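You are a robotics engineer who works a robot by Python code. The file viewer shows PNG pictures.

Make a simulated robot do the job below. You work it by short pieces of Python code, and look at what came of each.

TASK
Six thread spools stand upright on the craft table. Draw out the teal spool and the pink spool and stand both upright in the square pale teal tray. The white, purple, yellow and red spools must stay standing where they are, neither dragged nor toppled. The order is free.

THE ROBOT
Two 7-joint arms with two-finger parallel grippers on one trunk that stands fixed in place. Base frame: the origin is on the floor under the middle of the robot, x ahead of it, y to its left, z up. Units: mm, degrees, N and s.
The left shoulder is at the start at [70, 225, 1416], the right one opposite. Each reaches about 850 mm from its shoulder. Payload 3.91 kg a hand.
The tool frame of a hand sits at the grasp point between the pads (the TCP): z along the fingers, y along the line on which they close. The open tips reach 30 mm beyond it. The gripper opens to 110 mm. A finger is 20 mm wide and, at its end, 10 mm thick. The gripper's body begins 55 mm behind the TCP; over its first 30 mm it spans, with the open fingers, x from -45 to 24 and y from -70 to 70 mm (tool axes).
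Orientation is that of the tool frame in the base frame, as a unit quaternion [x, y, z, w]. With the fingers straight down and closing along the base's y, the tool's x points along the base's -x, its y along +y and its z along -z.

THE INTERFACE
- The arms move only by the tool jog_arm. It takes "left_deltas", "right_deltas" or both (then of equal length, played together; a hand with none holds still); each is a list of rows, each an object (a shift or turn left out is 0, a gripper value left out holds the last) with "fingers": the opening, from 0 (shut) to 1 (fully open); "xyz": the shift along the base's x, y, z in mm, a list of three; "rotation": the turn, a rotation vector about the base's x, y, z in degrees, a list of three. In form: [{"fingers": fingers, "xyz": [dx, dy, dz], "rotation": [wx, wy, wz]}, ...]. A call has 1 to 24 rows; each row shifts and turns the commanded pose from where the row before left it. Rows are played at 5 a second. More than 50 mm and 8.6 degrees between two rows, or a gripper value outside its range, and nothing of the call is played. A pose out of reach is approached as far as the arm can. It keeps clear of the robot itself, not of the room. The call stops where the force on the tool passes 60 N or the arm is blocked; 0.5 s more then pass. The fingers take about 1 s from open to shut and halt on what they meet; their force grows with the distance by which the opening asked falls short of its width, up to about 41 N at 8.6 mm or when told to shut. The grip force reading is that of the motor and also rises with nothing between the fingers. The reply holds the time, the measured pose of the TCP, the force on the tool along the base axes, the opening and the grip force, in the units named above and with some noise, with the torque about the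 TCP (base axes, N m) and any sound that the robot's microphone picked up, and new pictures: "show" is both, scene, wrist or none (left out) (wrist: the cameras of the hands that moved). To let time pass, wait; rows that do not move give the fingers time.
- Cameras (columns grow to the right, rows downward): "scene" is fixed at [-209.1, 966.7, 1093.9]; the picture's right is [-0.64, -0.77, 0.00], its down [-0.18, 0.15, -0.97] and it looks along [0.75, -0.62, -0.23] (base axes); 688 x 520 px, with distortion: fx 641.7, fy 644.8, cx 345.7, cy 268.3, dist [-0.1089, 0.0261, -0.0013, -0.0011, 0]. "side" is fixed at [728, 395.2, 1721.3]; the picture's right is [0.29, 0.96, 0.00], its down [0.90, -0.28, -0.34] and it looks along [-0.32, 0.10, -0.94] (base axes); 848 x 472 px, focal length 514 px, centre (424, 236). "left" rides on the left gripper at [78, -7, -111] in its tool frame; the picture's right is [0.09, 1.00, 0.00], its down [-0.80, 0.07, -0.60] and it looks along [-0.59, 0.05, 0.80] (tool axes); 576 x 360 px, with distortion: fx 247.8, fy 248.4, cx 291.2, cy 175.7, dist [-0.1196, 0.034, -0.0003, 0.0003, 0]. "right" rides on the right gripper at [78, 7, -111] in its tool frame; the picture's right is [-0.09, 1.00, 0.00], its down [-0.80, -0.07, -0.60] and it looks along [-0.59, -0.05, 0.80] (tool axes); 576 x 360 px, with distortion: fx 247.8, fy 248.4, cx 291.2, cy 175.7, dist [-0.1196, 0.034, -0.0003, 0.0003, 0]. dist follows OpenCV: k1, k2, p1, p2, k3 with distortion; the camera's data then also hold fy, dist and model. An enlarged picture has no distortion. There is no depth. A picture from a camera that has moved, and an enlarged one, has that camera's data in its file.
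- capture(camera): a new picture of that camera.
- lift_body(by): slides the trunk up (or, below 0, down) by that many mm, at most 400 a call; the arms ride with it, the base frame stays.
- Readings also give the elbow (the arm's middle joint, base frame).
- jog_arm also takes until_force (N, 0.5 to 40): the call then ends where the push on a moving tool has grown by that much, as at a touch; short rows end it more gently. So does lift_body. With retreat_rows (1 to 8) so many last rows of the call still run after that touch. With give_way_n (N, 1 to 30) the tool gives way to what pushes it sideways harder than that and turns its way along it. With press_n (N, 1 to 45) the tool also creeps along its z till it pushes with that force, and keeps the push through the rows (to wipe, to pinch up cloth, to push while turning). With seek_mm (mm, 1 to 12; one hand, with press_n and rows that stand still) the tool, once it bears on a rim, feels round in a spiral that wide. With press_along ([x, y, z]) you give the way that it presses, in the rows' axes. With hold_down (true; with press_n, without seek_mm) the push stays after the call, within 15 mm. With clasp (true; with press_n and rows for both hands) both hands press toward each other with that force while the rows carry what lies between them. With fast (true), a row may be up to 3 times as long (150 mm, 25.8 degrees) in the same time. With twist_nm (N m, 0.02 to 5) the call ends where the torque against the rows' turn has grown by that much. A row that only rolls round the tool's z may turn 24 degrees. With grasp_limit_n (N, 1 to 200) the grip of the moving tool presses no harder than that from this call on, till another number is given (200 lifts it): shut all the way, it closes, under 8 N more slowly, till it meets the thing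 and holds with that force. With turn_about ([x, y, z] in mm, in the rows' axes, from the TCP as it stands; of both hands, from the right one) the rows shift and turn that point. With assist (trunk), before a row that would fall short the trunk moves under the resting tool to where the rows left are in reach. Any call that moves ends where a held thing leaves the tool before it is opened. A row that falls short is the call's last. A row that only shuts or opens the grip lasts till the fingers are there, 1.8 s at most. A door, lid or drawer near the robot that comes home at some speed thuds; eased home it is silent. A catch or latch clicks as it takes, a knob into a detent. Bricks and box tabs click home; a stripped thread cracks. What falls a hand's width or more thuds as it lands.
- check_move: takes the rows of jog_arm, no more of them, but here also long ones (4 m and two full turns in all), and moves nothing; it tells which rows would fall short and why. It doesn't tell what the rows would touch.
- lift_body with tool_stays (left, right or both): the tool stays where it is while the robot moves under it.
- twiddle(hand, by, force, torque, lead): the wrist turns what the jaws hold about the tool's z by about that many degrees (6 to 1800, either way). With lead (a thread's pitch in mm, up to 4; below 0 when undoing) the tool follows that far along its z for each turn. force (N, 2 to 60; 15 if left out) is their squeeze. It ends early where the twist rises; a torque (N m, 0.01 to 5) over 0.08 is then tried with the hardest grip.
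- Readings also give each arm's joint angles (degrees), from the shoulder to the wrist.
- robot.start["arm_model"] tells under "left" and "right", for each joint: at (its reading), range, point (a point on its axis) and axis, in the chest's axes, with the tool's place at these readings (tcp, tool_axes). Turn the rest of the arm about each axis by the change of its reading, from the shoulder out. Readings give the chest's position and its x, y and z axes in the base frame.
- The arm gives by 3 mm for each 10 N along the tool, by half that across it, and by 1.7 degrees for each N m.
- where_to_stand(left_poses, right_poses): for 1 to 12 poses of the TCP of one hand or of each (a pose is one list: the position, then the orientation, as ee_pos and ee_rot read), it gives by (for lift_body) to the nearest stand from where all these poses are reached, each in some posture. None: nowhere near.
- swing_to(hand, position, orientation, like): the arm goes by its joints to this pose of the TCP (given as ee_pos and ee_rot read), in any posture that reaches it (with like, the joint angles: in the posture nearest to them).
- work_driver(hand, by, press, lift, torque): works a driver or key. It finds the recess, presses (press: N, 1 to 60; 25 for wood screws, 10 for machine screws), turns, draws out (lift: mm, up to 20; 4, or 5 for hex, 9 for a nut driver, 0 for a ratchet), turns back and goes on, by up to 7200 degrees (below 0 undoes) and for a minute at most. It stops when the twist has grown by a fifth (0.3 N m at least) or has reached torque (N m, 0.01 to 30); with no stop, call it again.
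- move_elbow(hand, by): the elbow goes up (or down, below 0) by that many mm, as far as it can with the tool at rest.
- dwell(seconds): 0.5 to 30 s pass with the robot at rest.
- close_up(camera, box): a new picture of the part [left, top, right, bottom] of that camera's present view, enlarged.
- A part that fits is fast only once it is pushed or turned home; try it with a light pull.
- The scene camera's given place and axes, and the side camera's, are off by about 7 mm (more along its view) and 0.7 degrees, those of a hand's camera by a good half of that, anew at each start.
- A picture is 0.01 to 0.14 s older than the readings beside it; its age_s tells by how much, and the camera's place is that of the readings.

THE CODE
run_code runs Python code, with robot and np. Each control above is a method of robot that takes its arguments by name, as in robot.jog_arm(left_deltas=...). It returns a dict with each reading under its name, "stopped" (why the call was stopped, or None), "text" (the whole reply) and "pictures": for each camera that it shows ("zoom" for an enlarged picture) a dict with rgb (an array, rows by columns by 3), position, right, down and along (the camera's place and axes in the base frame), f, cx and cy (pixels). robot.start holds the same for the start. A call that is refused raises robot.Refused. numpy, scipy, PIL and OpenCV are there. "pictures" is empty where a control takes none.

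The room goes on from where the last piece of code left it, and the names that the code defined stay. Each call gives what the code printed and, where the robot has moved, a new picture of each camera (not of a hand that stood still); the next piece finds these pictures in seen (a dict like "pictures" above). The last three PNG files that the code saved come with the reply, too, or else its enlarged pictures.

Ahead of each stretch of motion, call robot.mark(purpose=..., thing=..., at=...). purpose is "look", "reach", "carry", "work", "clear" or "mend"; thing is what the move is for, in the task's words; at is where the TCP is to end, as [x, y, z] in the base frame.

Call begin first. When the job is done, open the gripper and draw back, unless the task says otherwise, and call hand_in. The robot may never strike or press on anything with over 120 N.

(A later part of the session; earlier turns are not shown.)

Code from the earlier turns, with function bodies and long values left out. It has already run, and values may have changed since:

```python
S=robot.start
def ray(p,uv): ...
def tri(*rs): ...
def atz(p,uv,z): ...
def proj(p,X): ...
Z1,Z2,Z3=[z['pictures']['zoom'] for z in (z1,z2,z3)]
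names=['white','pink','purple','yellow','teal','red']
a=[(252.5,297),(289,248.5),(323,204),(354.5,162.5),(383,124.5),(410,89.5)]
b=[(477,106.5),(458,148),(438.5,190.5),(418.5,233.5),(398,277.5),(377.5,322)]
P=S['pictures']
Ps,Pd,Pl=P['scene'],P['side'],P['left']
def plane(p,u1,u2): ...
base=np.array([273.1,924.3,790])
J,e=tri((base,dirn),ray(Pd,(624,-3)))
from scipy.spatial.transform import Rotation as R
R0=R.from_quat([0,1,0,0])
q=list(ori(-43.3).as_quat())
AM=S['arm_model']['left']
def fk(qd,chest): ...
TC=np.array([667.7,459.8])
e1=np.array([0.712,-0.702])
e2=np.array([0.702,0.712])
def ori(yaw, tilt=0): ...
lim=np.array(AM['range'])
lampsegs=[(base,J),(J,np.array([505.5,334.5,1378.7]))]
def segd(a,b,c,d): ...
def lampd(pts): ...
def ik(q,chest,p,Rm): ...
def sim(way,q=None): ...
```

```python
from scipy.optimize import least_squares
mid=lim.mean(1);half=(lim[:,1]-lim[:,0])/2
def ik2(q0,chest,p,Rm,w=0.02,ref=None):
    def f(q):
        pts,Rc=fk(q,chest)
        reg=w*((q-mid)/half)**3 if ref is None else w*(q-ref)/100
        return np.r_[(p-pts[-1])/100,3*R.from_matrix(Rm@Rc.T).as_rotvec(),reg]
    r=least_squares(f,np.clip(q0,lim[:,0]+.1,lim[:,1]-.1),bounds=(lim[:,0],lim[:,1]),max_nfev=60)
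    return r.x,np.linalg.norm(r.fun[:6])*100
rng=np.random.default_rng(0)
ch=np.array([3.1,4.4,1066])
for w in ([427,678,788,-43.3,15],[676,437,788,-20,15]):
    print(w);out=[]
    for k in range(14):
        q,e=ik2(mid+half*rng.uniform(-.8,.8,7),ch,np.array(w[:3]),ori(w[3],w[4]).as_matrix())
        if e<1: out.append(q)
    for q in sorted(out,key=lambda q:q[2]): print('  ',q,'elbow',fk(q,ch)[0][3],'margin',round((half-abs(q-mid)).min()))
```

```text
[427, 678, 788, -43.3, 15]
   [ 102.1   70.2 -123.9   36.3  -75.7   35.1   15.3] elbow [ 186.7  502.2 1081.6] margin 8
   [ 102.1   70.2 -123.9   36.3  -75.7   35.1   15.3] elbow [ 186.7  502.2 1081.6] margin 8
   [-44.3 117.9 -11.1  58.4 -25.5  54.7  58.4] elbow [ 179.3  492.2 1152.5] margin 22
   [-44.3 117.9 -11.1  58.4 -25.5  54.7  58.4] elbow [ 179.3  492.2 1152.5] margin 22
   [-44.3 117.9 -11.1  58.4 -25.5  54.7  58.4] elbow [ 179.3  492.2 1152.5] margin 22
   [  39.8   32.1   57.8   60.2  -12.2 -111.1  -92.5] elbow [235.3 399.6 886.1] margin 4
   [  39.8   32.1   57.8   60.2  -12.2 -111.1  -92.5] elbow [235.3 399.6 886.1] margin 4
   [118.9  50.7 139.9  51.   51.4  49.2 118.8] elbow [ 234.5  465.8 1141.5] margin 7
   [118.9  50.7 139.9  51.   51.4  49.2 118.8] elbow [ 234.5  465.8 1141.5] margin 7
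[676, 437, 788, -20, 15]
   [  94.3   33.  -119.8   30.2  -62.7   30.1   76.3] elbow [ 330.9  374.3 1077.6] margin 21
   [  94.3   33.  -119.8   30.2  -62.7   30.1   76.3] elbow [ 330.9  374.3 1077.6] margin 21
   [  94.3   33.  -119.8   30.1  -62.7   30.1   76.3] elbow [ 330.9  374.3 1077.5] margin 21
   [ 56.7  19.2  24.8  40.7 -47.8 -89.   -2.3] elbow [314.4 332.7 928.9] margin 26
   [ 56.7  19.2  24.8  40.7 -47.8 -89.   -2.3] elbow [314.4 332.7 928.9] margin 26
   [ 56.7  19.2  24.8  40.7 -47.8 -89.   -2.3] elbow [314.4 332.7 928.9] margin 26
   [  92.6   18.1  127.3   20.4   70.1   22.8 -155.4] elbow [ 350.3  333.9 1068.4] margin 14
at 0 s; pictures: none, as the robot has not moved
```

```python
qB=np.array([102.1,70.2,-123.9,36.3,-75.7,35.1,15.3])
for H in (1086,1116,1146):
    ch=np.array([3.1,4.4,H]);print('H',H)
    for w in ([427,678,865,-43.3,15],[427,678,788,-43.3,15],[410,660,860,-43.3,15],[494,615,865,-43.3,15],[494,615,788,-43.3,15],[560,520,850,-35,15],[676,437,840,-20,15],[676,437,788,-20,15],[644,470,788,-35,15]):
        q,e=ik2(qB,ch,np.array(w[:3]),ori(w[3],w[4]).as_matrix())
        pts=fk(q,ch)[0]
        print('  ',w,q,round(e,1),'elbow',pts[3],'margin',round((half-abs(q-mid)).min()),lampd(pts))
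```

```text
H 1086
   [427, 678, 865, -43.3, 15] [ 115.2   68.1 -134.1   35.   -82.5   36.8   12.5] 0.0 elbow [ 189.1  498.4 1128.8] margin 1 (131, 329)
   [427, 678, 788, -43.3, 15] [  97.1   70.1 -121.1   36.   -72.9   35.5   16.3] 0.0 elbow [ 188.2  501.9 1092.4] margin 11 (159, 355)
   [410, 660, 860, -43.3, 15] [ 124.1   77.8 -131.5   49.5  -84.    24.8   17.4] 0.1 elbow [ 141.8  515.6 1120.7] margin 0 (126, 355)
   [494, 615, 865, -43.3, 15] [ 113.3   64.4 -128.1   44.3  -78.3   32.5   27.2] 0.0 elbow [ 206.8  489.2 1133.5] margin 6 (166, 283)
   [494, 615, 788, -43.3, 15] [  96.3   65.7 -116.    43.5  -70.4   29.9   28.6] 0.0 elbow [ 209.8  491.6 1094.7] margin 14 (228, 318)
   [560, 520, 850, -35, 15] [ 107.4   61.4 -117.2   57.8  -72.    22.7   54. ] 0.0 elbow [ 224.6  480.3 1126.8] margin 12 (199, 224)
   [676, 437, 840, -20, 15] [  98.6   33.2 -122.2   31.7  -64.9   31.8   76.7] 0.0 elbow [ 328.6  375.8 1116.2] margin 19 (243, 152)
   [676, 437, 788, -20, 15] [  91.7   32.4 -119.2   28.8  -60.8   30.    76.5] 0.0 elbow [ 332.7  371.5 1086. ] margin 23 (279, 187)
   [644, 470, 788, -35, 15] [  92.8   38.6 -119.8   31.9  -62.4   33.8   57.6] 0.0 elbow [ 315.2  399.2 1090. ] margin 22 (267, 205)
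H 1116
   [427, 678, 865, -43.3, 15] [ 108.6   69.6 -128.3   36.   -79.2   35.2   14. ] 0.0 elbow [ 186.6  501.3 1144.2] margin 5 (130, 327)
   [427, 678, 788, -43.3, 15] [  89.8   69.3 -117.7   34.8  -68.4   37.    18. ] 0.0 elbow [ 192.6  499.9 1108.2] margin 16 (159, 345)
   [410, 660, 860, -43.3, 15] [ 107.3   79.4 -114.4   48.8  -82.3   21.7   16.7] 0.0 elbow [ 141.9  517.1 1131.7] margin 2 (122, 356)
   [494, 615, 865, -43.3, 15] [ 106.9   65.5 -123.    44.6  -75.4   30.9   27.9] 0.0 elbow [ 206.4  491.6 1148.1] margin 9 (161, 282)
   [494, 615, 788, -43.3, 15] [  89.7   64.7 -112.4   41.6  -67.1   30.1   28.8] 0.0 elbow [ 214.6  489.  1109.6] margin 17 (223, 311)
   [560, 520, 850, -35, 15] [ 101.1   61.8 -112.9   57.3  -69.6   20.8   53.7] 0.0 elbow [ 226.1  481.3 1140.7] margin 14 (193, 224)
   [676, 437, 840, -20, 15] [  94.6   33.  -119.9   30.3  -62.8   30.2   76.3] 0.0 elbow [ 330.7  374.5 1128.7] margin 21 (235, 146)
   [676, 437, 788, -20, 15] [  88.1   30.9 -120.5   26.3  -56.8   31.4   78. ] 0.0 elbow [ 335.6  365.  1098.8] margin 24 (272, 179)
   [644, 470, 788, -35, 15] [  88.7   37.2 -119.6   29.2  -59.1   34.5   58.3] 0.0 elbow [ 319.   393.2 1102.4] margin 25 (260, 197)
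H 1146
   [427, 678, 865, -43.3, 15] [ 101.3   70.2 -123.4   36.2  -75.3   35.1   15.5] 0.0 elbow [ 186.9  502.2 1160.2] margin 9 (130, 323)
   [427, 678, 788, -43.3, 15] [  82.8   67.5 -115.5   32.6  -63.4   39.3   20.1] 0.0 elbow [ 199.2  496.  1123. ] margin 21 (159, 331)
   [410, 660, 860, -43.3, 15] [  98.4   79.5 -109.9   49.1  -77.7   23.1   17.9] 0.0 elbow [ 143.1  517.2 1151.8] margin 6 (124, 351)
   [494, 615, 865, -43.3, 15] [ 100.2   65.9 -118.4   44.1  -72.3   30.    28.3] 0.0 elbow [ 208.   492.1 1163.1] margin 12 (157, 279)
   [494, 615, 788, -43.3, 15] [  83.4   62.9 -109.8   38.6  -63.6   31.2   29.1] 0.0 elbow [ 221.5  484.1 1123.7] margin 20 (219, 301)
   [560, 520, 850, -35, 15] [  94.7   61.7 -108.7   56.1  -67.1   19.5   53.1] 0.0 elbow [ 228.8  480.7 1154.7] margin 17 (188, 223)
   [676, 437, 840, -20, 15] [  90.7   32.  -119.3   28.1  -59.9   30.2   76.7] 0.0 elbow [ 333.4  370.  1141.4] margin 24 (229, 139)
   [676, 437, 788, -20, 15] [  84.7   29.  -124.4   23.7  -51.1   34.7   81.7] 0.1 elbow [ 338.1  356.6 1111.5] margin 22 (267, 170)
   [644, 470, 788, -35, 15] [  84.9   35.2 -121.9   26.3  -54.1   37.    60.8] 0.0 elbow [ 322.7  385.  1115. ] margin 24 (255, 187)
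at 0 s; pictures: none, as the robot has not moved
```

```python
q=S['left_joint angles']
for H in np.linspace(1266,1116,8):
    q,e=ik(q,np.array([3.1,4.4,H]),np.array([190,589,896.]),ori(0).as_matrix())
print(q)
q1=np.array([108.6,69.6,-128.3,36,-79.2,35.2,14]);ch=np.array([3.1,4.4,1116])
for s in np.linspace(0,1,11):
    pts,Rc=fk(q*(1-s)+q1*s,ch);print(pts[-1],'elbow',pts[3],'z',Rc[:,2]*100,lampd(pts))
```

```text
[ 21.8 140.  -64.4 114.6 -43.   29.4  89.8]
[190. 589. 896.] elbow [  -3.8  431.7 1323.1] z [   0.    0. -100.] (250, 360)
[187.9 613.2 872.7] elbow [ -21.7  457.6 1285. ] z [  6.2  -5.9 -99.6] (238, 401)
[190.1 628.8 843. ] elbow [ -28.3  479.7 1244.4] z [ 10.7 -12.1 -98.7] (227, 402)
[199.5 637.  811.5] elbow [ -23.5  497.7 1204.7] z [ 13.7 -18.3 -97.3] (216, 402)
[216.9 639.9 782.8] elbow [  -8.   511.4 1168.9] z [ 15.3 -23.9 -95.9] (200, 402)
[242.2 640.5 761.4] elbow [  16.7  520.7 1139.7] z [ 15.6 -28.3 -94.6] (181, 402)
[274.1 641.4 750.8] elbow [  48.2  525.5 1119.3] z [ 15.2 -31.  -93.9] (161, 402)
[311.  644.9 753.9] elbow [  83.9  525.8 1109.3] z [ 14.7 -31.4 -93.8] (146, 399)
[350.7 652.4 772.9] elbow [ 120.9  521.8 1110.3] z [ 14.6 -29.3 -94.5] (138, 387)
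[390.6 663.7 809.6] elbow [ 156.1  513.6 1122.3] z [ 15.8 -24.8 -95.6] (134, 366)
[427.2 677.7 865.2] elbow [ 186.7  501.2 1144.3] z [ 18.8 -17.8 -96.6] (131, 327)
at 0 s; pictures: none, as the robot has not moved
```

```python
def rows_long(way):
    rows=[]
    for w0,w1 in zip(way[:-1],way[1:]):
        rv=(ori(*w1[3:5])*ori(*w0[3:5]).inv()).as_rotvec(degrees=True)
        rows.append({'xyz':[float(x) for x in np.array(w1[:3])-np.array(w0[:3])],'rotation':[float(x) for x in rv]})
    return rows
for dz,tilt,ya,yb in ((300,15,-20,-35),(250,15,-10,-25),(300,20,-10,-25),(250,20,-10,-25)):
    W=[[190,589,896,0,0],[427,678,865,-43.3,tilt],[427,678,788,-43.3,tilt],[415,665,850,-43.3,tilt],[676,437,840,ya,tilt],[676,437,788,ya,tilt],[676,437,860,ya,tilt],[494,615,860,-43.3,tilt],[494,615,788,-43.3,tilt],[484,605,850,-43.3,tilt],[644,470,840,yb,tilt],[644,470,788,yb,tilt],[644,470,870,yb,tilt]]
    way=[[189.9,588.7,1046.3,0,0]]+[[w[0],w[1],w[2]+dz,w[3],w[4]] for w in W]
    r=robot.check_move(left_deltas=rows_long(way));print(dz,tilt,r['text'],'\n')
print(r.keys())
```

```text
300 15 left hand would fall short: row 5, 6, 7, 12, 13 (row 5: joint 1, 2 at its end (1 is at the shoulder); short by 26.0 mm and 2.0 degrees; another posture of the arm reaches the last pose; with assist the robot looks for a place from which the rows are in reach) 

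250 15 every row is in reach 

300 20 left hand would fall short: row 6, 7, 12 (row 6: joint 1, 2 at its end (1 is at the shoulder); short by 49.0 mm and 0.0 degrees; another posture of the arm reaches the last pose; with assist the robot looks for a place from which the rows are in reach) 

250 20 every row is in reach 

dict_keys(['stopped', 'text', 'every row is in reach', 'pictures'])
at 0 s; pictures: scene, side
```

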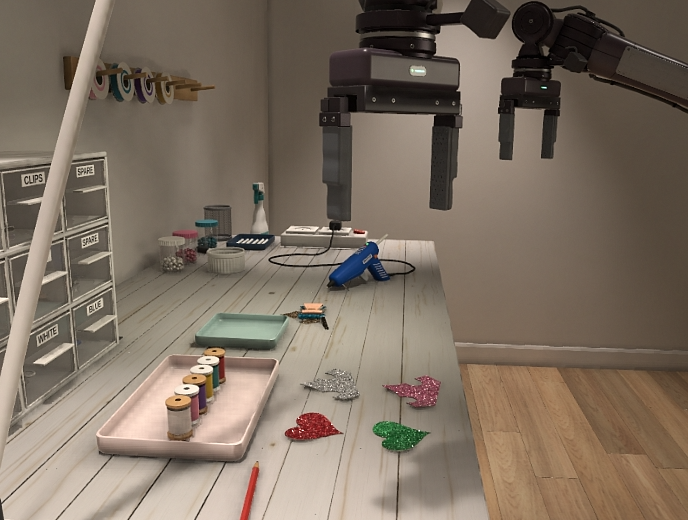

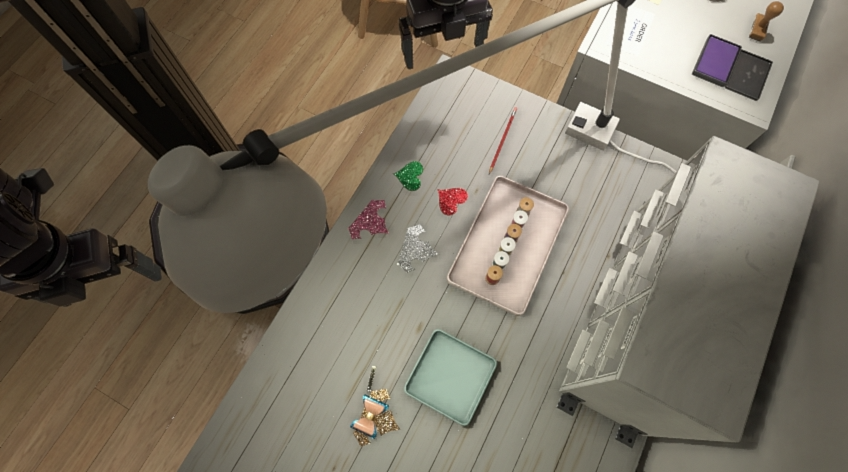

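```python
for dz in (210,230,250,270):
  for tilt,ya,yb in ((15,-10,-25),(18,-10,-25),(18,-20,-35)):
    W=[[190,589,896,0,0],[427,678,865,-43.3,tilt],[427,678,782,-43.3,tilt],[415,665,850,-43.3,tilt],[676,437,840,ya,tilt],[676,437,780,ya,tilt],[676,437,860,ya,tilt],[494,615,860,-43.3,tilt],[494,615,782,-43.3,tilt],[484,605,850,-43.3,tilt],[644,470,840,yb,tilt],[644,470,780,yb,tilt],[644,470,870,yb,tilt]]
    way=[[189.9,588.7,1046.3,0,0]]+[[w[0],w[1],w[2]+dz,w[3],w[4]] for w in W]
    r=robot.check_move(left_deltas=rows_long(way));print(dz,tilt,ya,r['text'][:150])
H=1176
sim([[190,589,1046,0,0,1416],[190,589,896,0,0,1266],[190,589,896,0,0,H],[427,678,865,-43.3,18,H],[427,678,788,-43.3,18,H],[415,665,850,-43.3,18,H],[545,551,845,-27,18,H],[676,437,840,-10,18,H],[676,437,788,-10,18,H],[494,615,860,-43.3,18,H],[644,470,788,-25,18,H]])
```

```text
210 15 -10 every row is in reach
210 18 -10 every row is in reach
210 18 -20 every row is in reach
230 15 -10 every row is in reach
230 18 -10 every row is in reach
230 18 -20 every row is in reach
250 15 -10 every row is in reach
250 18 -10 every row is in reach
250 18 -20 every row is in reach
270 15 -10 every row is in reach
270 18 -10 every row is in reach
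270 18 -20 every row is in reach
[190, 589, 896, 0, 0, 1266] [ 18.5 118.2 -74.6 106.5 -32.9  13.1  90.2] err 0.1 elbow [  34.9  498.8 1387.6] lamp [208, 343]
[190, 589, 896, 0, 0, 1176] [ 20.8 131.8 -69.  112.9 -38.9  21.9  90.5] err 0.0 elbow [   9.9  461.2 1353.9] lamp [239, 364]
[427, 678, 865, -43.3, 18, 1176] [-55.8 111.8   6.3  52.8 -34.5  52.6  48.4] err 0.0 elbow [ 174.6  503.2 1225.4] lamp [124, 317]
[427, 678, 788, -43.3, 18, 1176] [-66.  114.9   2.8  49.5   1.1  52.6  74.3] err 92.3 elbow [ 193.8  497.3 1211.5] lamp [128, 306]
[415, 665, 850, -43.3, 18, 1176] [-47.7 116.5 -16.8  62.4  -6.3  51.3  70.2] err 0.0 elbow [ 177.7  496.5 1250.4] lamp [134, 306]
[545, 551, 845, -27, 18, 1176] [-60.3 127.4   6.1  67.3 -14.5  36.9  96.1] err 0.0 elbow [ 239.2  462.4 1251.8] lamp [160, 222]
[676, 437, 840, -10, 18, 1176] [-66.  147.   11.2  54.2  -8.8  35.3 135.4] err 106.2 elbow [ 309.3  385.5 1263.3] lamp [142, 100]
[676, 437, 788, -10, 18, 1176] [-66.  147.    9.9  53.   -3.3  31.9 138.5] err 181.6 elbow [ 309.1  385.9 1263.2] lamp [140, 100]
[494, 615, 860, -43.3, 18, 1176] [-59.9 129.3 -16.7  59.7  17.   49.7  97.5] err 0.0 elbow [ 239.8  461.1 1254.6] lamp [147, 116]
[644, 470, 788, -25, 18, 1176] [-66.  146.    4.8  53.8   5.4  36.1 125. ] err 165.9 elbow [ 305.8  391.6 1261.4] lamp [142, 119]
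at 0 s; pictures: scene, side
```

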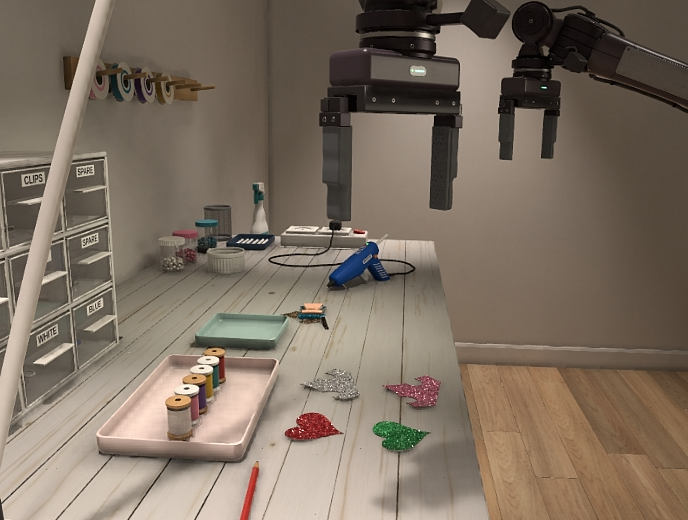

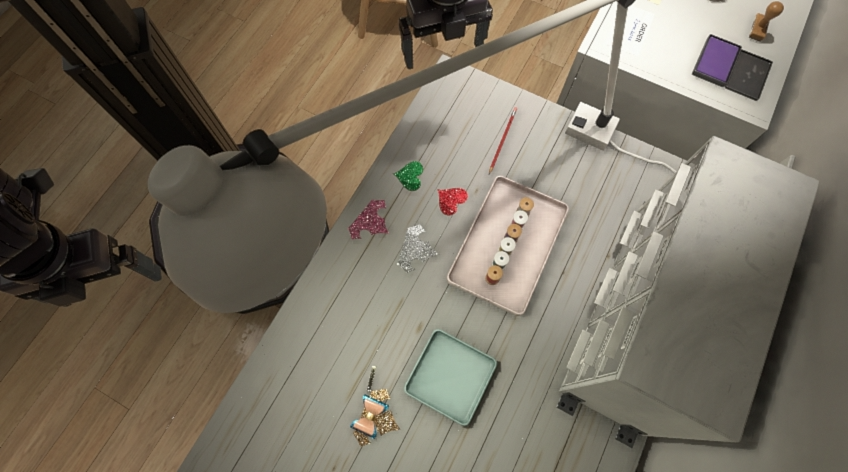

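```python
for dz in (180,195,210,220):
  for tilt,ya,yb in ((15,-10,-25),(18,-10,-25)):
    W=[[427,678,855,-43.3,tilt],[427,678,782,-43.3,tilt],[415,665,850,-43.3,tilt],[676,437,840,ya,tilt],[676,437,780,ya,tilt],[676,437,860,ya,tilt],[494,615,860,-43.3,tilt],[494,615,782,-43.3,tilt],[484,605,850,-43.3,tilt],[644,470,840,yb,tilt],[644,470,780,yb,tilt],[644,470,870,yb,tilt]]
    way=[[189.9,588.7,1046.3,0,0]]+[[w[0],w[1],w[2]+dz,w[3],w[4]] for w in W]
    r=robot.check_move(left_deltas=rows_long(way));print(dz,tilt,ya,r['text'][:200])
for H in (1206,):
    ch=np.array([3.1,4.4,H]);print('H',H)
    for w in ([427,678,855,-43.3,18],[427,678,788,-43.3,18],[494,615,855,-43.3,18],[494,615,788,-43.3,18],[676,437,840,-10,18],[676,437,788,-10,18],[644,470,788,-25,18]):
        q,e=ik2(qB,ch,np.array(w[:3]),ori(w[3],w[4]).as_matrix())
        pts=fk(q,ch)[0]
        print('  ',w,q,round(e,1),'elbow',pts[3],'margin',round((half-abs(q-mid)).min()),lampd(pts))
```

```text
180 15 -10 every row is in reach
180 18 -10 every row is in reach
195 15 -10 every row is in reach
195 18 -10 every row is in reach
210 15 -10 every row is in reach
210 18 -10 every row is in reach
220 15 -10 every row is in reach
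220 18 -10 every row is in reach
H 1206
   [427, 678, 855, -43.3, 18] [  83.6   68.6 -116.    32.7  -62.9   42.3   19.7] 0.0 elbow [ 194.4  498.4 1185.1] margin 21 (127, 312)
   [427, 678, 788, -43.3, 18] [  69.8   62.8 -116.8   26.4  -46.7   49.9   29.9] 0.0 elbow [ 210.4  484.4 1146.7] margin 24 (152, 307)
   [494, 615, 855, -43.3, 18] [  83.7   64.7 -108.8   39.8  -63.    33.    28.7] 0.0 elbow [ 213.6  488.8 1185.6] margin 21 (159, 278)
   [494, 615, 788, -43.3, 18] [  72.2   57.9 -109.2   30.4  -52.4   39.3   32.1] 0.0 elbow [ 235.   469.8 1148. ] margin 28 (215, 281)
   [676, 437, 840, -10, 18] [  80.6   34.6 -102.5   28.8  -56.2   15.3   80.9] 0.0 elbow [ 323.6  380.1 1161.3] margin 27 (214, 138)
   [676, 437, 788, -10, 18] [  76.5   28.5 -118.3   21.6  -43.7   27.5   91.6] 0.1 elbow [ 332.3  353.4 1135.1] margin 20 (253, 160)
   [644, 470, 788, -25, 18] [  76.    35.5 -113.6   24.7  -46.4   30.4   70. ] 0.0 elbow [ 315.1  385.3 1138.4] margin 23 (241, 180)
at 0 s; pictures: scene, side
```

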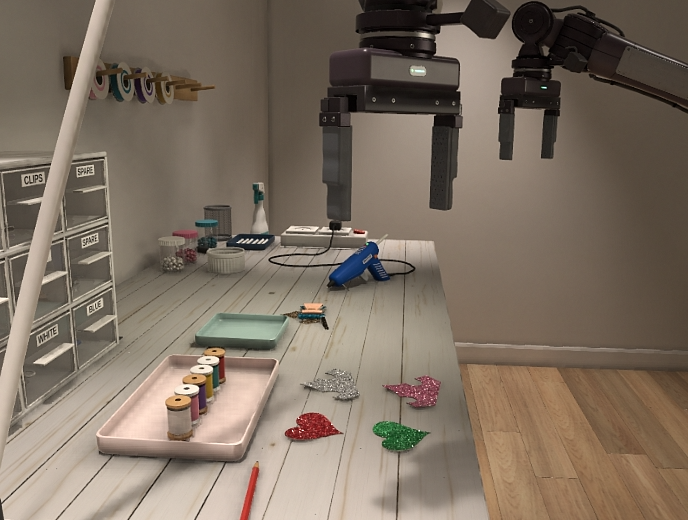

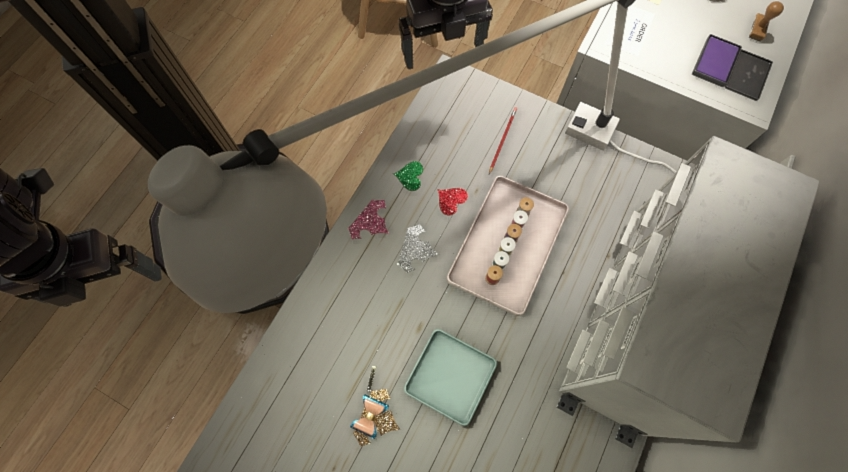

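```python
robot.mark(purpose='reach',thing='pink spool',at=[427,678,855])
r=robot.lift_body(by=-200);print(r['text'])
L1=robot.capture(camera='left')['pictures']['left']
```

```text
t: 3.1
left_ee_pos: [191.1, 589.3, 848.2]
left_ee_rot: [0.0, 1.0, -0.001, -0.001]
left_wrist_force: [0.8, 0.4, 0.4]
left_moment: [0.0, 0.01, -0.01]
left_gripper_width: 110.3
left_finger_force: 0.1
left_joint angles: [18.9, 119.2, -74.6, 107.4, -33.1, 13.2, 90.4]
left_elbow: [31.7, 497.4, 1338.8]
right_ee_pos: [441.4, 34.5, 869.3]
right_ee_rot: [-0.001, 1.0, -0.002, 0.0]
right_wrist_force: [-0.8, 0.0, -1.2]
right_moment: [0.0, 0.01, 0.0]
right_gripper_width: 110.1
right_finger_force: 0.1
right_joint angles: [17.8, -6.8, -39.6, 94.8, 15.8, -113.5, 25.1]
right_elbow: [174.5, -175.3, 937.9]
trunk travel left (down, up): [-711.0, 229.0]
chest position: [2.2, 4.0, 1216.4]
chest axes: [[1.0, 0.0, -0.0022], [0.0, 1.0, -0.0026], [0.0022, 0.0026, 1.0]]
at 3 s; pictures: scene, right, left, side
```

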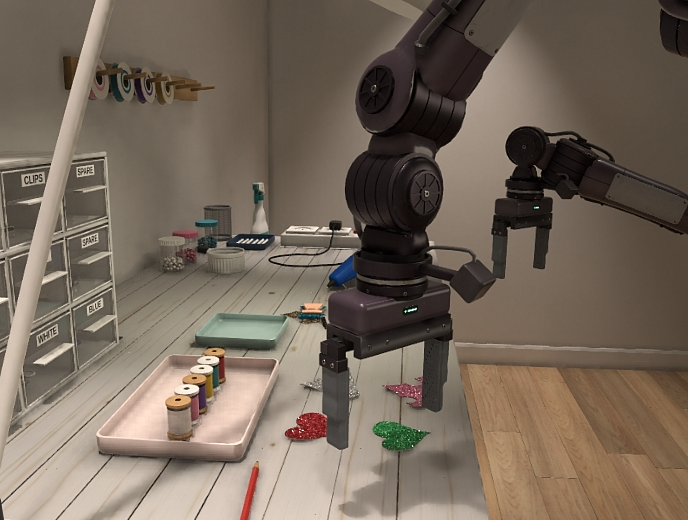

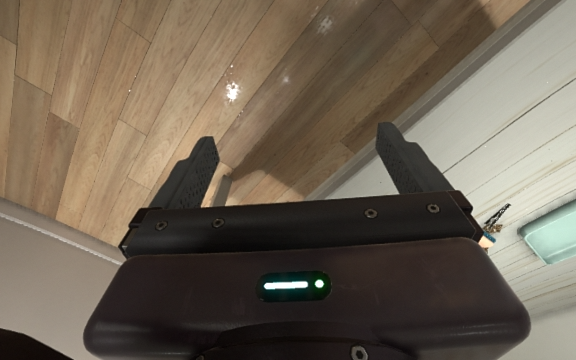

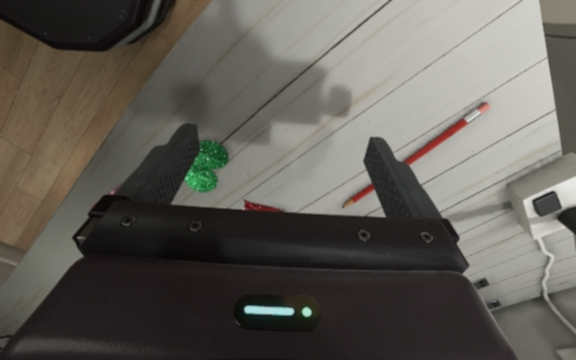

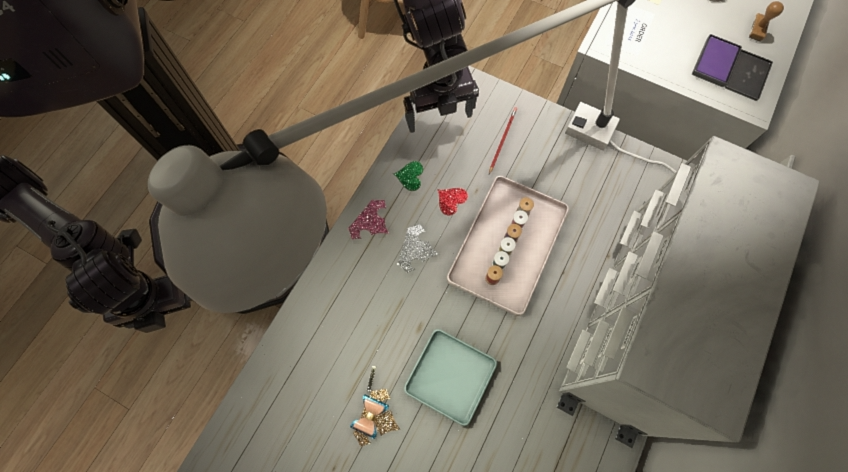

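```python
from scipy.spatial.transform import Slerp
last=r
def cur(): return np.array(last['left_ee_pos'],float),R.from_quat(last['left_ee_rot'])
def mkrows(ps,Rs,fs=None):
    rows=[]
    for i in range(1,len(ps)):
        row={'xyz':[float(x) for x in ps[i]-ps[i-1]],'rotation':[float(x) for x in (Rs[i]*Rs[i-1].inv()).as_rotvec(degrees=True)]}
        if fs is not None: row['fingers']=float(fs[i])
        rows.append(row)
    return rows
def ease(n):
    t=np.linspace(0,1,n+1);return 0.3*t+0.7*(3*t*t-2*t**3)
def line(p1,R1,n,f=None):
    p0,Ra=cur();s=np.clip(ease(n),0,1);R1=Ra if R1 is None else R1
    ps=p0+s[:,None]*(np.array(p1)-p0);Rs=Slerp([0,1],R.concatenate([Ra,R1]))(s)
    return mkrows(ps,Rs,None if f is None else f[0]+s*(f[1]-f[0]))
def show(r):
    print('stopped',r['stopped'])
    print('\n'.join(l for l in r['text'].split('\n') if not l.startswith(('right','chest axes','trunk'))))
def jog(rows,**k):
    global last
    last=robot.jog_arm(left_deltas=rows,**k);show(last);return last
rows=line([427,678,855],ori(-43.3,18),11,(1,0.5))
tilt,ya,yb=18,-10,-25
W=[[427,678,855,-43.3,tilt],[427,678,782,-43.3,tilt],[415,665,850,-43.3,tilt],[676,437,840,ya,tilt],[676,437,780,ya,tilt],[676,437,860,ya,tilt],[494,615,860,-43.3,tilt],[494,615,782,-43.3,tilt],[484,605,850,-43.3,tilt],[644,470,840,yb,tilt],[644,470,780,yb,tilt],[644,470,870,yb,tilt]]
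c=robot.check_move(left_deltas=rows+rows_long(W));print(c['text'])
if c['every row is in reach']:
    robot.mark(purpose='reach',thing='pink spool',at=[427,678,855])
    jog(rows)
```

```text
every row is in reach
at 3 s; pictures: scene, side
```

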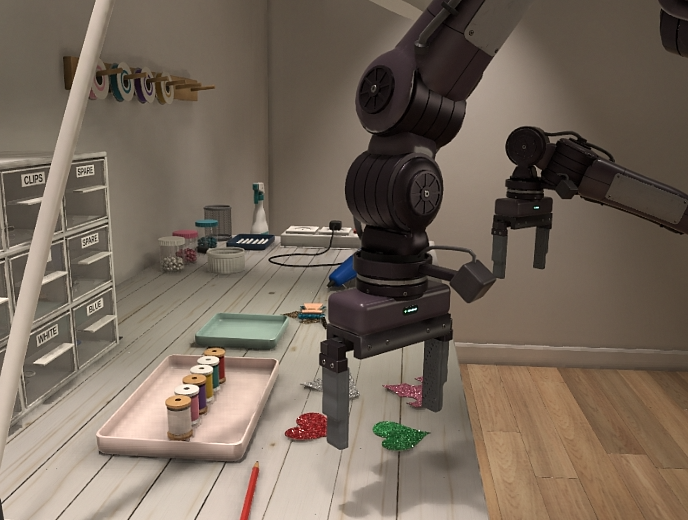

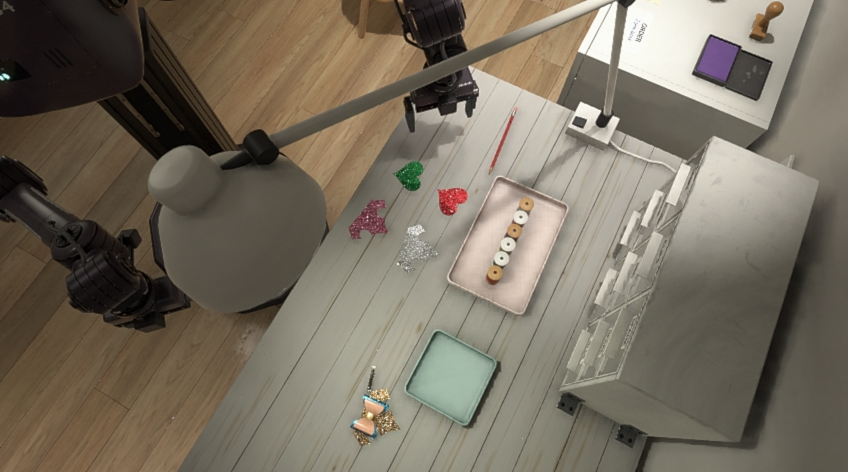

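```python
def ok(rows):
    t=robot.check_move(left_deltas=rows)['text'];print(t);return t.startswith('every row')
rows=line([427,678,860],ori(-43.3,18),12,(1,0.5))
if ok(rows):
    robot.mark(purpose='reach',thing='pink spool',at=[427,678,860])
    jog(rows)
```

```text
every row is in reach
stopped None
t: 7.0
left_ee_pos: [428.5, 679.0, 857.2]
left_ee_rot: [0.365, 0.918, -0.058, 0.147]
left_wrist_force: [0.6, 1.3, 0.7]
left_moment: [0.03, 0.01, 0.0]
left_gripper_width: 54.0
left_finger_force: 0.1
left_joint angles: [74.1, 63.2, -96.6, 18.4, -74.1, 35.4, 5.2]
left_elbow: [215.7, 484.5, 1171.6]
left joints allow a turn about the tool's z of: [210.0, -170.0]
chest position: [4.0, 3.0, 1216.8]
at 7 s; pictures: scene, left, side
```

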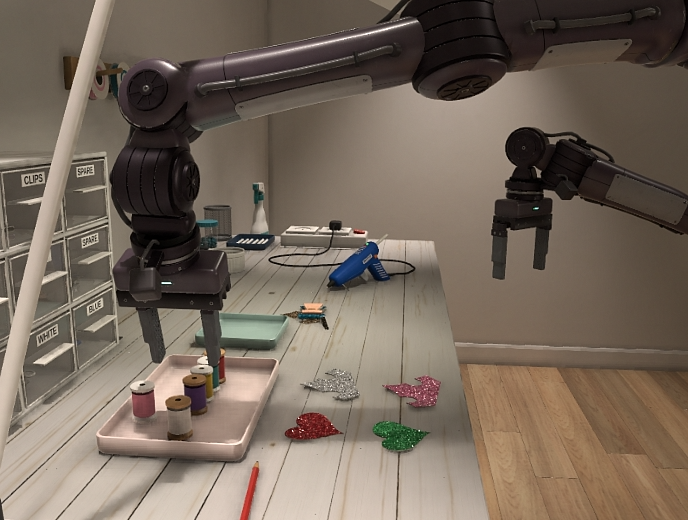

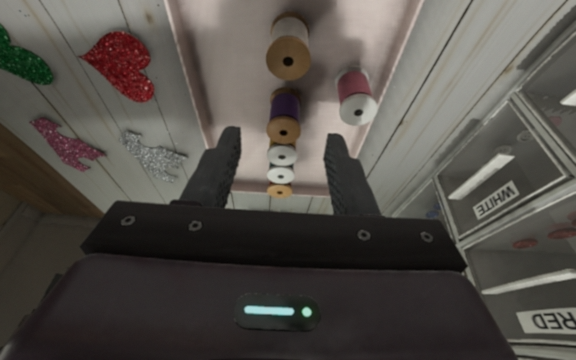

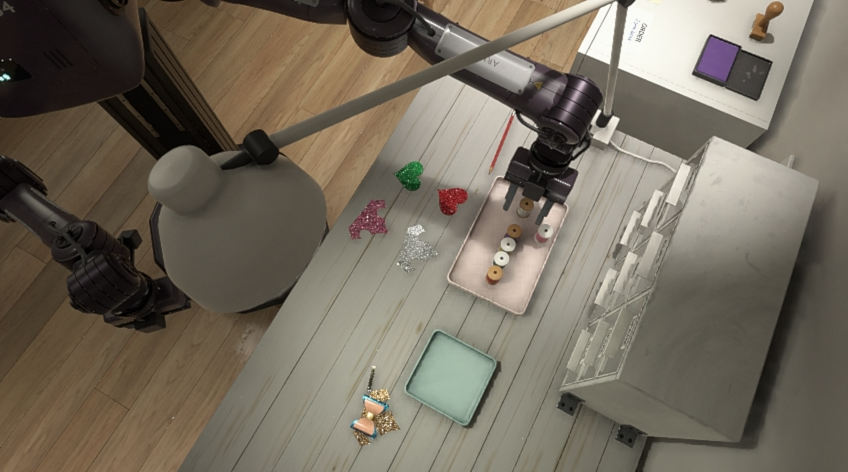

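```python
print(last['text'])
Y1=robot.close_up(camera='scene',box=[120,330,240,450])['pictures']['zoom']
Y2=robot.close_up(camera='side',box=[440,170,580,320])['pictures']['zoom']
Y3=robot.close_up(camera='left',box=[230,10,420,210])['pictures']['zoom']
for i,n in enumerate(names):
    o,d=ray(Z1,a[i]);print(n,proj(Y1,o+700*d),b[i])
```

```text
t: 7.0
left_ee_pos: [428.5, 679.0, 857.2]
left_ee_rot: [0.365, 0.918, -0.058, 0.147]
left_wrist_force: [0.6, 1.3, 0.7]
left_moment: [0.03, 0.01, 0.0]
left_gripper_width: 54.0
left_finger_force: 0.1
left_joint angles: [74.1, 63.2, -96.6, 18.4, -74.1, 35.4, 5.2]
left_elbow: [215.7, 484.5, 1171.6]
right_ee_pos: [441.9, 34.7, 869.0]
right_ee_rot: [0.0, 1.0, -0.002, 0.0]
right_wrist_force: [0.4, -0.2, -0.3]
right_moment: [0.01, 0.02, 0.01]
right_gripper_width: 110.1
right_finger_force: 0.2
right_joint angles: [17.7, -6.7, -39.6, 95.0, 15.8, -113.5, 25.1]
right_elbow: [174.5, -175.3, 937.9]
left joints allow a turn about the tool's z of: [210.0, -170.0]
trunk travel left (down, up): [-711.0, 229.0]
chest position: [4.0, 3.0, 1216.8]
chest axes: [[1.0, 0.0, -0.0035], [0.0, 1.0, -0.0031], [0.0035, 0.0031, 1.0]]
white [338.7 295.8] (477, 106.5)
pink [375.1 247.4] (458, 148)
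purple [409.  203.1] (438.5, 190.5)
yellow [440.4 161.7] (418.5, 233.5)
teal [468.8 123.8] (398, 277.5)
red [495.7  88.9] (377.5, 322)
at 7 s; pictures: 101_zoom.png, 102_zoom.png, 103_zoom.png
```

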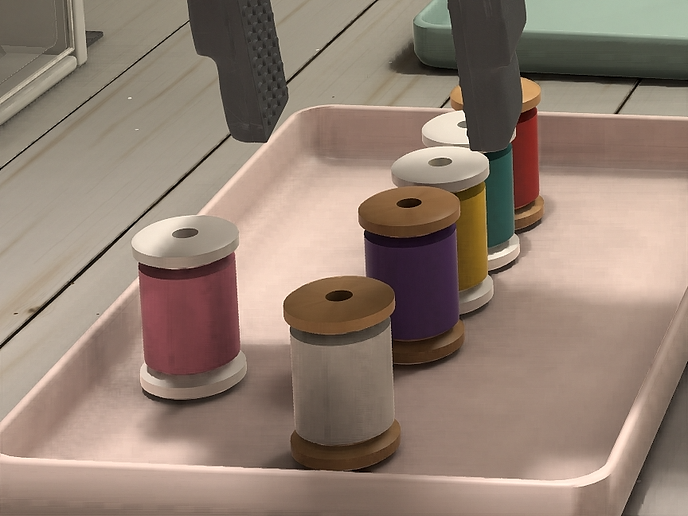

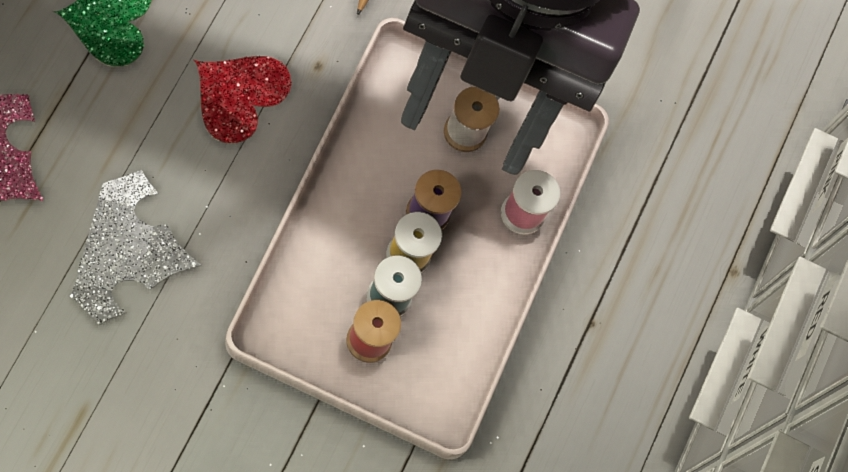

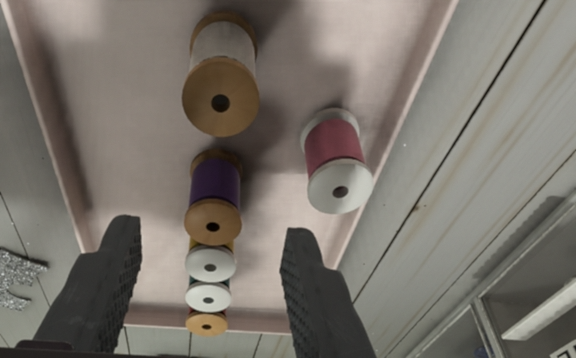

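```python
h={'white':(220,103),'purple':(212.5,227),'yellow':(210,267.5),'teal':(208,300),'red':(206.5,327)}
for n,uv in h.items():
    i=names.index(n)
    print(n,tri(ray(Z1,a[i]),ray(Z2,b[i]),ray(Y3,uv)),atz(Y3,uv,797),atz(Y3,uv,794), tri(ray(Z2,b[i]),ray(Y3,uv))[0],tri(ray(Z1,a[i]),ray(Y3,uv))[0])
print('pink',tri(ray(Y1,(184.5,233)),ray(Y2,(537.5,190.5)),ray(Y3,(340.5,192))),atz(Y3,(340.5,192),797),atz(Y3,(340.5,192),794))
print('two hand views',tri(ray(Z3,c0:=(373.5,235.5)),ray(Y3,h['white'])),tri(ray(Z3,(274.5,298.5)),ray(Y3,h['purple'])))
# far wall of the pink tray, by the side camera
w1,w2=atz(Y2,(603,128),766),atz(Y2,(472,438),766);pk=atz(Y2,(537.5,190.5),797)
t=(w2-w1)[:2];t/=np.linalg.norm(t);print('wall dir',np.degrees(np.arctan2(t[1],t[0])),'dist',np.array([-t[1],t[0]])@(w1-pk)[:2])
print('rim corner',tri(ray(Y1,(312,106)),ray(Y2,(461,453))))
p0,Ra=cur();w=last['left_gripper_width']/2
for sy in (-1,1):
    for sx in (-10,10):
        X=p0+Ra.apply([sx,sy*w,30]);print(sx,sy,X,proj(Y3,X),proj(Y1,X),proj(Y2,X))
Y4=robot.close_up(camera='left',box=[200,100,380,210])['pictures']['zoom']
for sy in (-1,1):
    for sx in (-10,10):
        X=p0+Ra.apply([sx,sy*w,30]);print(sx,sy,proj(Y4,X))
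```

```text
white (array([402.5, 700.1, 797.9]), [2.3, 4.5, 2.5]) [401.9 697.4 797. ] [403.1 696.3 794. ] [403. 701. 800.] [402.1 697.6 796.6]
purple (array([447.3, 658.3, 797.2]), [2.5, 4.4, 1.9]) [446.6 656.5 797. ] [448.8 654.4 794. ] [447.8 659.5 798.2] [447.3 655.7 796.1]
yellow (array([469.7, 637.4, 796.8]), [2.7, 4.2, 1.6]) [468.6 636.3 797. ] [471.2 633.8 794. ] [470.2 638.7 797.4] [469.8 634.8 795.8]
teal (array([492.3, 616.4, 796.4]), [2.7, 4.0, 1.3]) [490.6 616.1 797. ] [493.7 613.2 794. ] [492.7 617.7 796.7] [492.7 613.7 795.3]
red (array([514.8, 595.4, 796.2]), [2.9, 3.9, 1.0]) [513.  595.6 797. ] [516.7 592.3 794. ] [515.2 596.9 796.5] [517.  591.5 794.1]
pink (array([465.3, 715.3, 797.5]), [2.0, 4.7, 2.7]) [463.6 713.2 797. ] [466.2 712.4 794. ]
two hand views (array([403.3, 696.6, 797.4]), [1.6, 1.6]) (array([449.7, 654.5, 795.8]), [1.8, 1.8])
wall dir -42.86969945243616 dist 24.189196764582803
rim corner (array([599.7, 620.5, 771.9]), [4.0, 4.0])
-10 -1 [423.7 646.4 831.8] [152.6 267.1] [472.6  98.8] [408.2 138.3]
10 -1 [409.9 659.5 825.6] [151.7 221.4] [454.2 146.2] [419.2 116. ]
-10 1 [460.8 685.7 831.8] [286.2 277. ] [278.9  94.1] [492.6 176. ]
10 1 [447.  698.7 825.6] [295.5 232.9] [256.1 141.2] [502.7 153.1]
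-10 -1 [155.9 186.1]
10 -1 [154.3 101.1]
-10 1 [404.6 204.7]
10 1 [421.8 122.7]
at 7 s; pictures: 104_zoom.png
```

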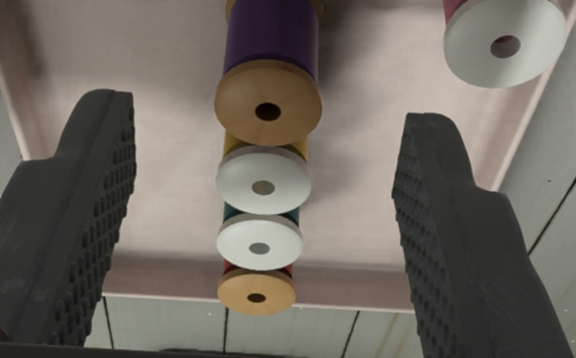

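```python
def tip(sx,sy): return p0+Ra.apply([sx,sy*27.8,30])
obs={'Y1':[((10,1),(267,141)),((-10,1),(288,97)),((10,-1),(470,150))],
     'Y2':[((-10,-1),(414,128)),((-10,1),(503,168))],
     'Y4':[((10,-1),(132,93)),((-10,-1),(136,172)),((10,1),(408,113)),((-10,1),(392,192))]}
off={}
for k,l in obs.items():
    es=[]
    for s,uv in l:
        o,d=ray(globals()[k],uv);X=tip(*s);es.append(X-(o+d*((X-o)@d)))
    off[k]=np.mean(es,0);print(k,np.array(es))
offH=Ra.inv().apply(off['Y4'])
def rc(p,uv,k):
    o,d=ray(p,uv);return o+(off[k] if isinstance(k,str) else k.apply(offH)),d
pink,e=tri(rc(Y1,(184.5,233),'Y1'),rc(Y2,(537.5,190.5),'Y2'),rc(Y3,(340.5,192),'Y4'));print('pink',pink,e)
for n,uv in h.items():
    i=names.index(n);print(n,tri(rc(Z1,a[i],'Y1'),rc(Z2,b[i],'Y2'),rc(Y3,uv,'Y4')))
W=[[428.5,679,857.2,-43.3,18],[463,710,845,47,18],[463,710,790,47,18],[463,710,865,47,18],[678,446,845,0,18],[678,446,785,0,18],[670,446,860,0,18],[490,618,855,-43.3,18],[490,618,790,-43.3,18],[484,605,860,-43.3,18],[644,477,845,-25,18],[644,477,785,-25,18],[635,480,880,-25,18]]
ok(rows_long(W))
```

```text
Y1 [[1.5 3.2 0.3]
 [1.6 2.7 1.1]
 [1.9 2.7 1.2]]
Y2 [[ 3.7 -5.3 -2.8]
 [ 2.6 -6.1 -2.8]]
Y4 [[3.4 1.7 0.5]
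 [4.  1.1 1.7]
 [3.1 2.2 1.7]
 [3.4 1.9 2.4]]
pink [470.5 714.1 795.5] [0.9, 0.4, 0.7]
white (array([407.4, 698.5, 795.3]), [0.8, 0.3, 0.9])
purple (array([452.8, 656.2, 795.1]), [0.5, 0.1, 0.4])
yellow (array([475.4, 635.1, 795. ]), [0.3, 0.2, 0.1])
teal (array([498. , 614. , 794.7]), [0.2, 0.4, 0.1])
red (array([520.6, 593. , 794.7]), [0.2, 0.5, 0.5])
every row is in reach
at 7 s; pictures: scene, side
```

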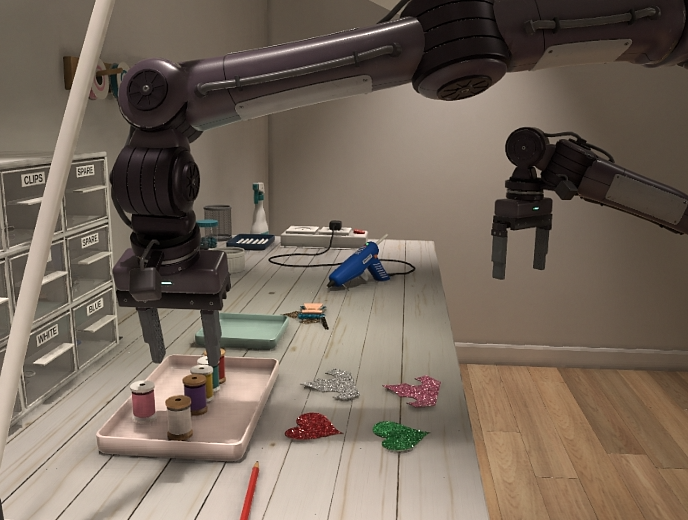

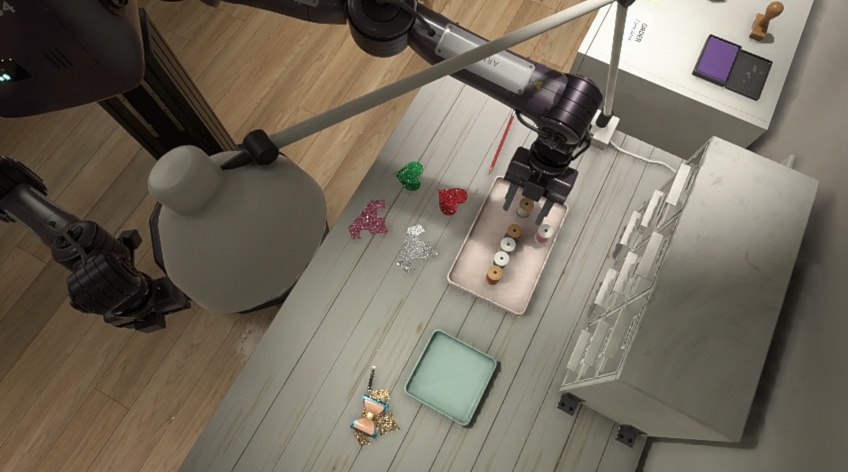

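```python
teal=np.array([498,614,794.7])
def xh(yaw): return -np.array([np.cos(np.radians(yaw)),np.sin(np.radians(yaw)),0])
g=pink+3*xh(47)
rows=line([g[0],g[1],845],ori(47,18),15)
if ok(rows):
    robot.mark(purpose='reach',thing='pink spool',at=[float(g[0]),float(g[1]),793])
    jog(rows)
    Y1=robot.close_up(camera='scene',box=[100,330,220,450])['pictures']['zoom']
    Y2=robot.close_up(camera='side',box=[440,170,580,320])['pictures']['zoom']
    Y3=robot.close_up(camera='left',box=[200,70,380,190])['pictures']['zoom']
    p0,Ra=cur()
    print('pink',proj(Y1,pink-off['Y1']),proj(Y2,pink-off['Y2']),proj(Y3,pink-Ra.apply(offH)))
    for s in ((10,-1),(-10,-1),(10,1),(-10,1)):
        X=tip(*s);print(s,proj(Y1,X-off['Y1']),proj(Y2,X-off['Y2']),proj(Y3,X-Ra.apply(offH)))
```

```text
every row is in reach
stopped None
t: 11.0
left_ee_pos: [466.1, 710.0, 845.3]
left_ee_rot: [-0.394, 0.906, 0.062, 0.144]
left_wrist_force: [0.2, 0.4, 0.2]
left_moment: [-0.01, 0.0, 0.0]
left_gripper_width: 54.0
left_finger_force: 0.1
left_joint angles: [55.8, 71.9, -63.8, 45.5, -60.7, -7.8, 106.2]
left_elbow: [165.3, 505.3, 1161.3]
left joints allow a turn about the tool's z of: [300.0, -330.0]
chest position: [5.0, 3.4, 1215.1]
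pink [273.6 234.1] [538.2 190.1] [282.3 130. ]
(10, -1) [326.3 135.5] [518.4 213.9] [153.8 152.4]
(-10, -1) [258.8 113.4] [550.7 223.8] [156.1 233.7]
(10, 1) [252. 214.] [552.4 136. ] [410.5 173.4]
(-10, 1) [179.4 190.3] [584.5 145. ] [394.6 251.9]
at 11 s; pictures: scene, left, side, 109_zoom.png, 110_zoom.png, 111_zoom.png
```

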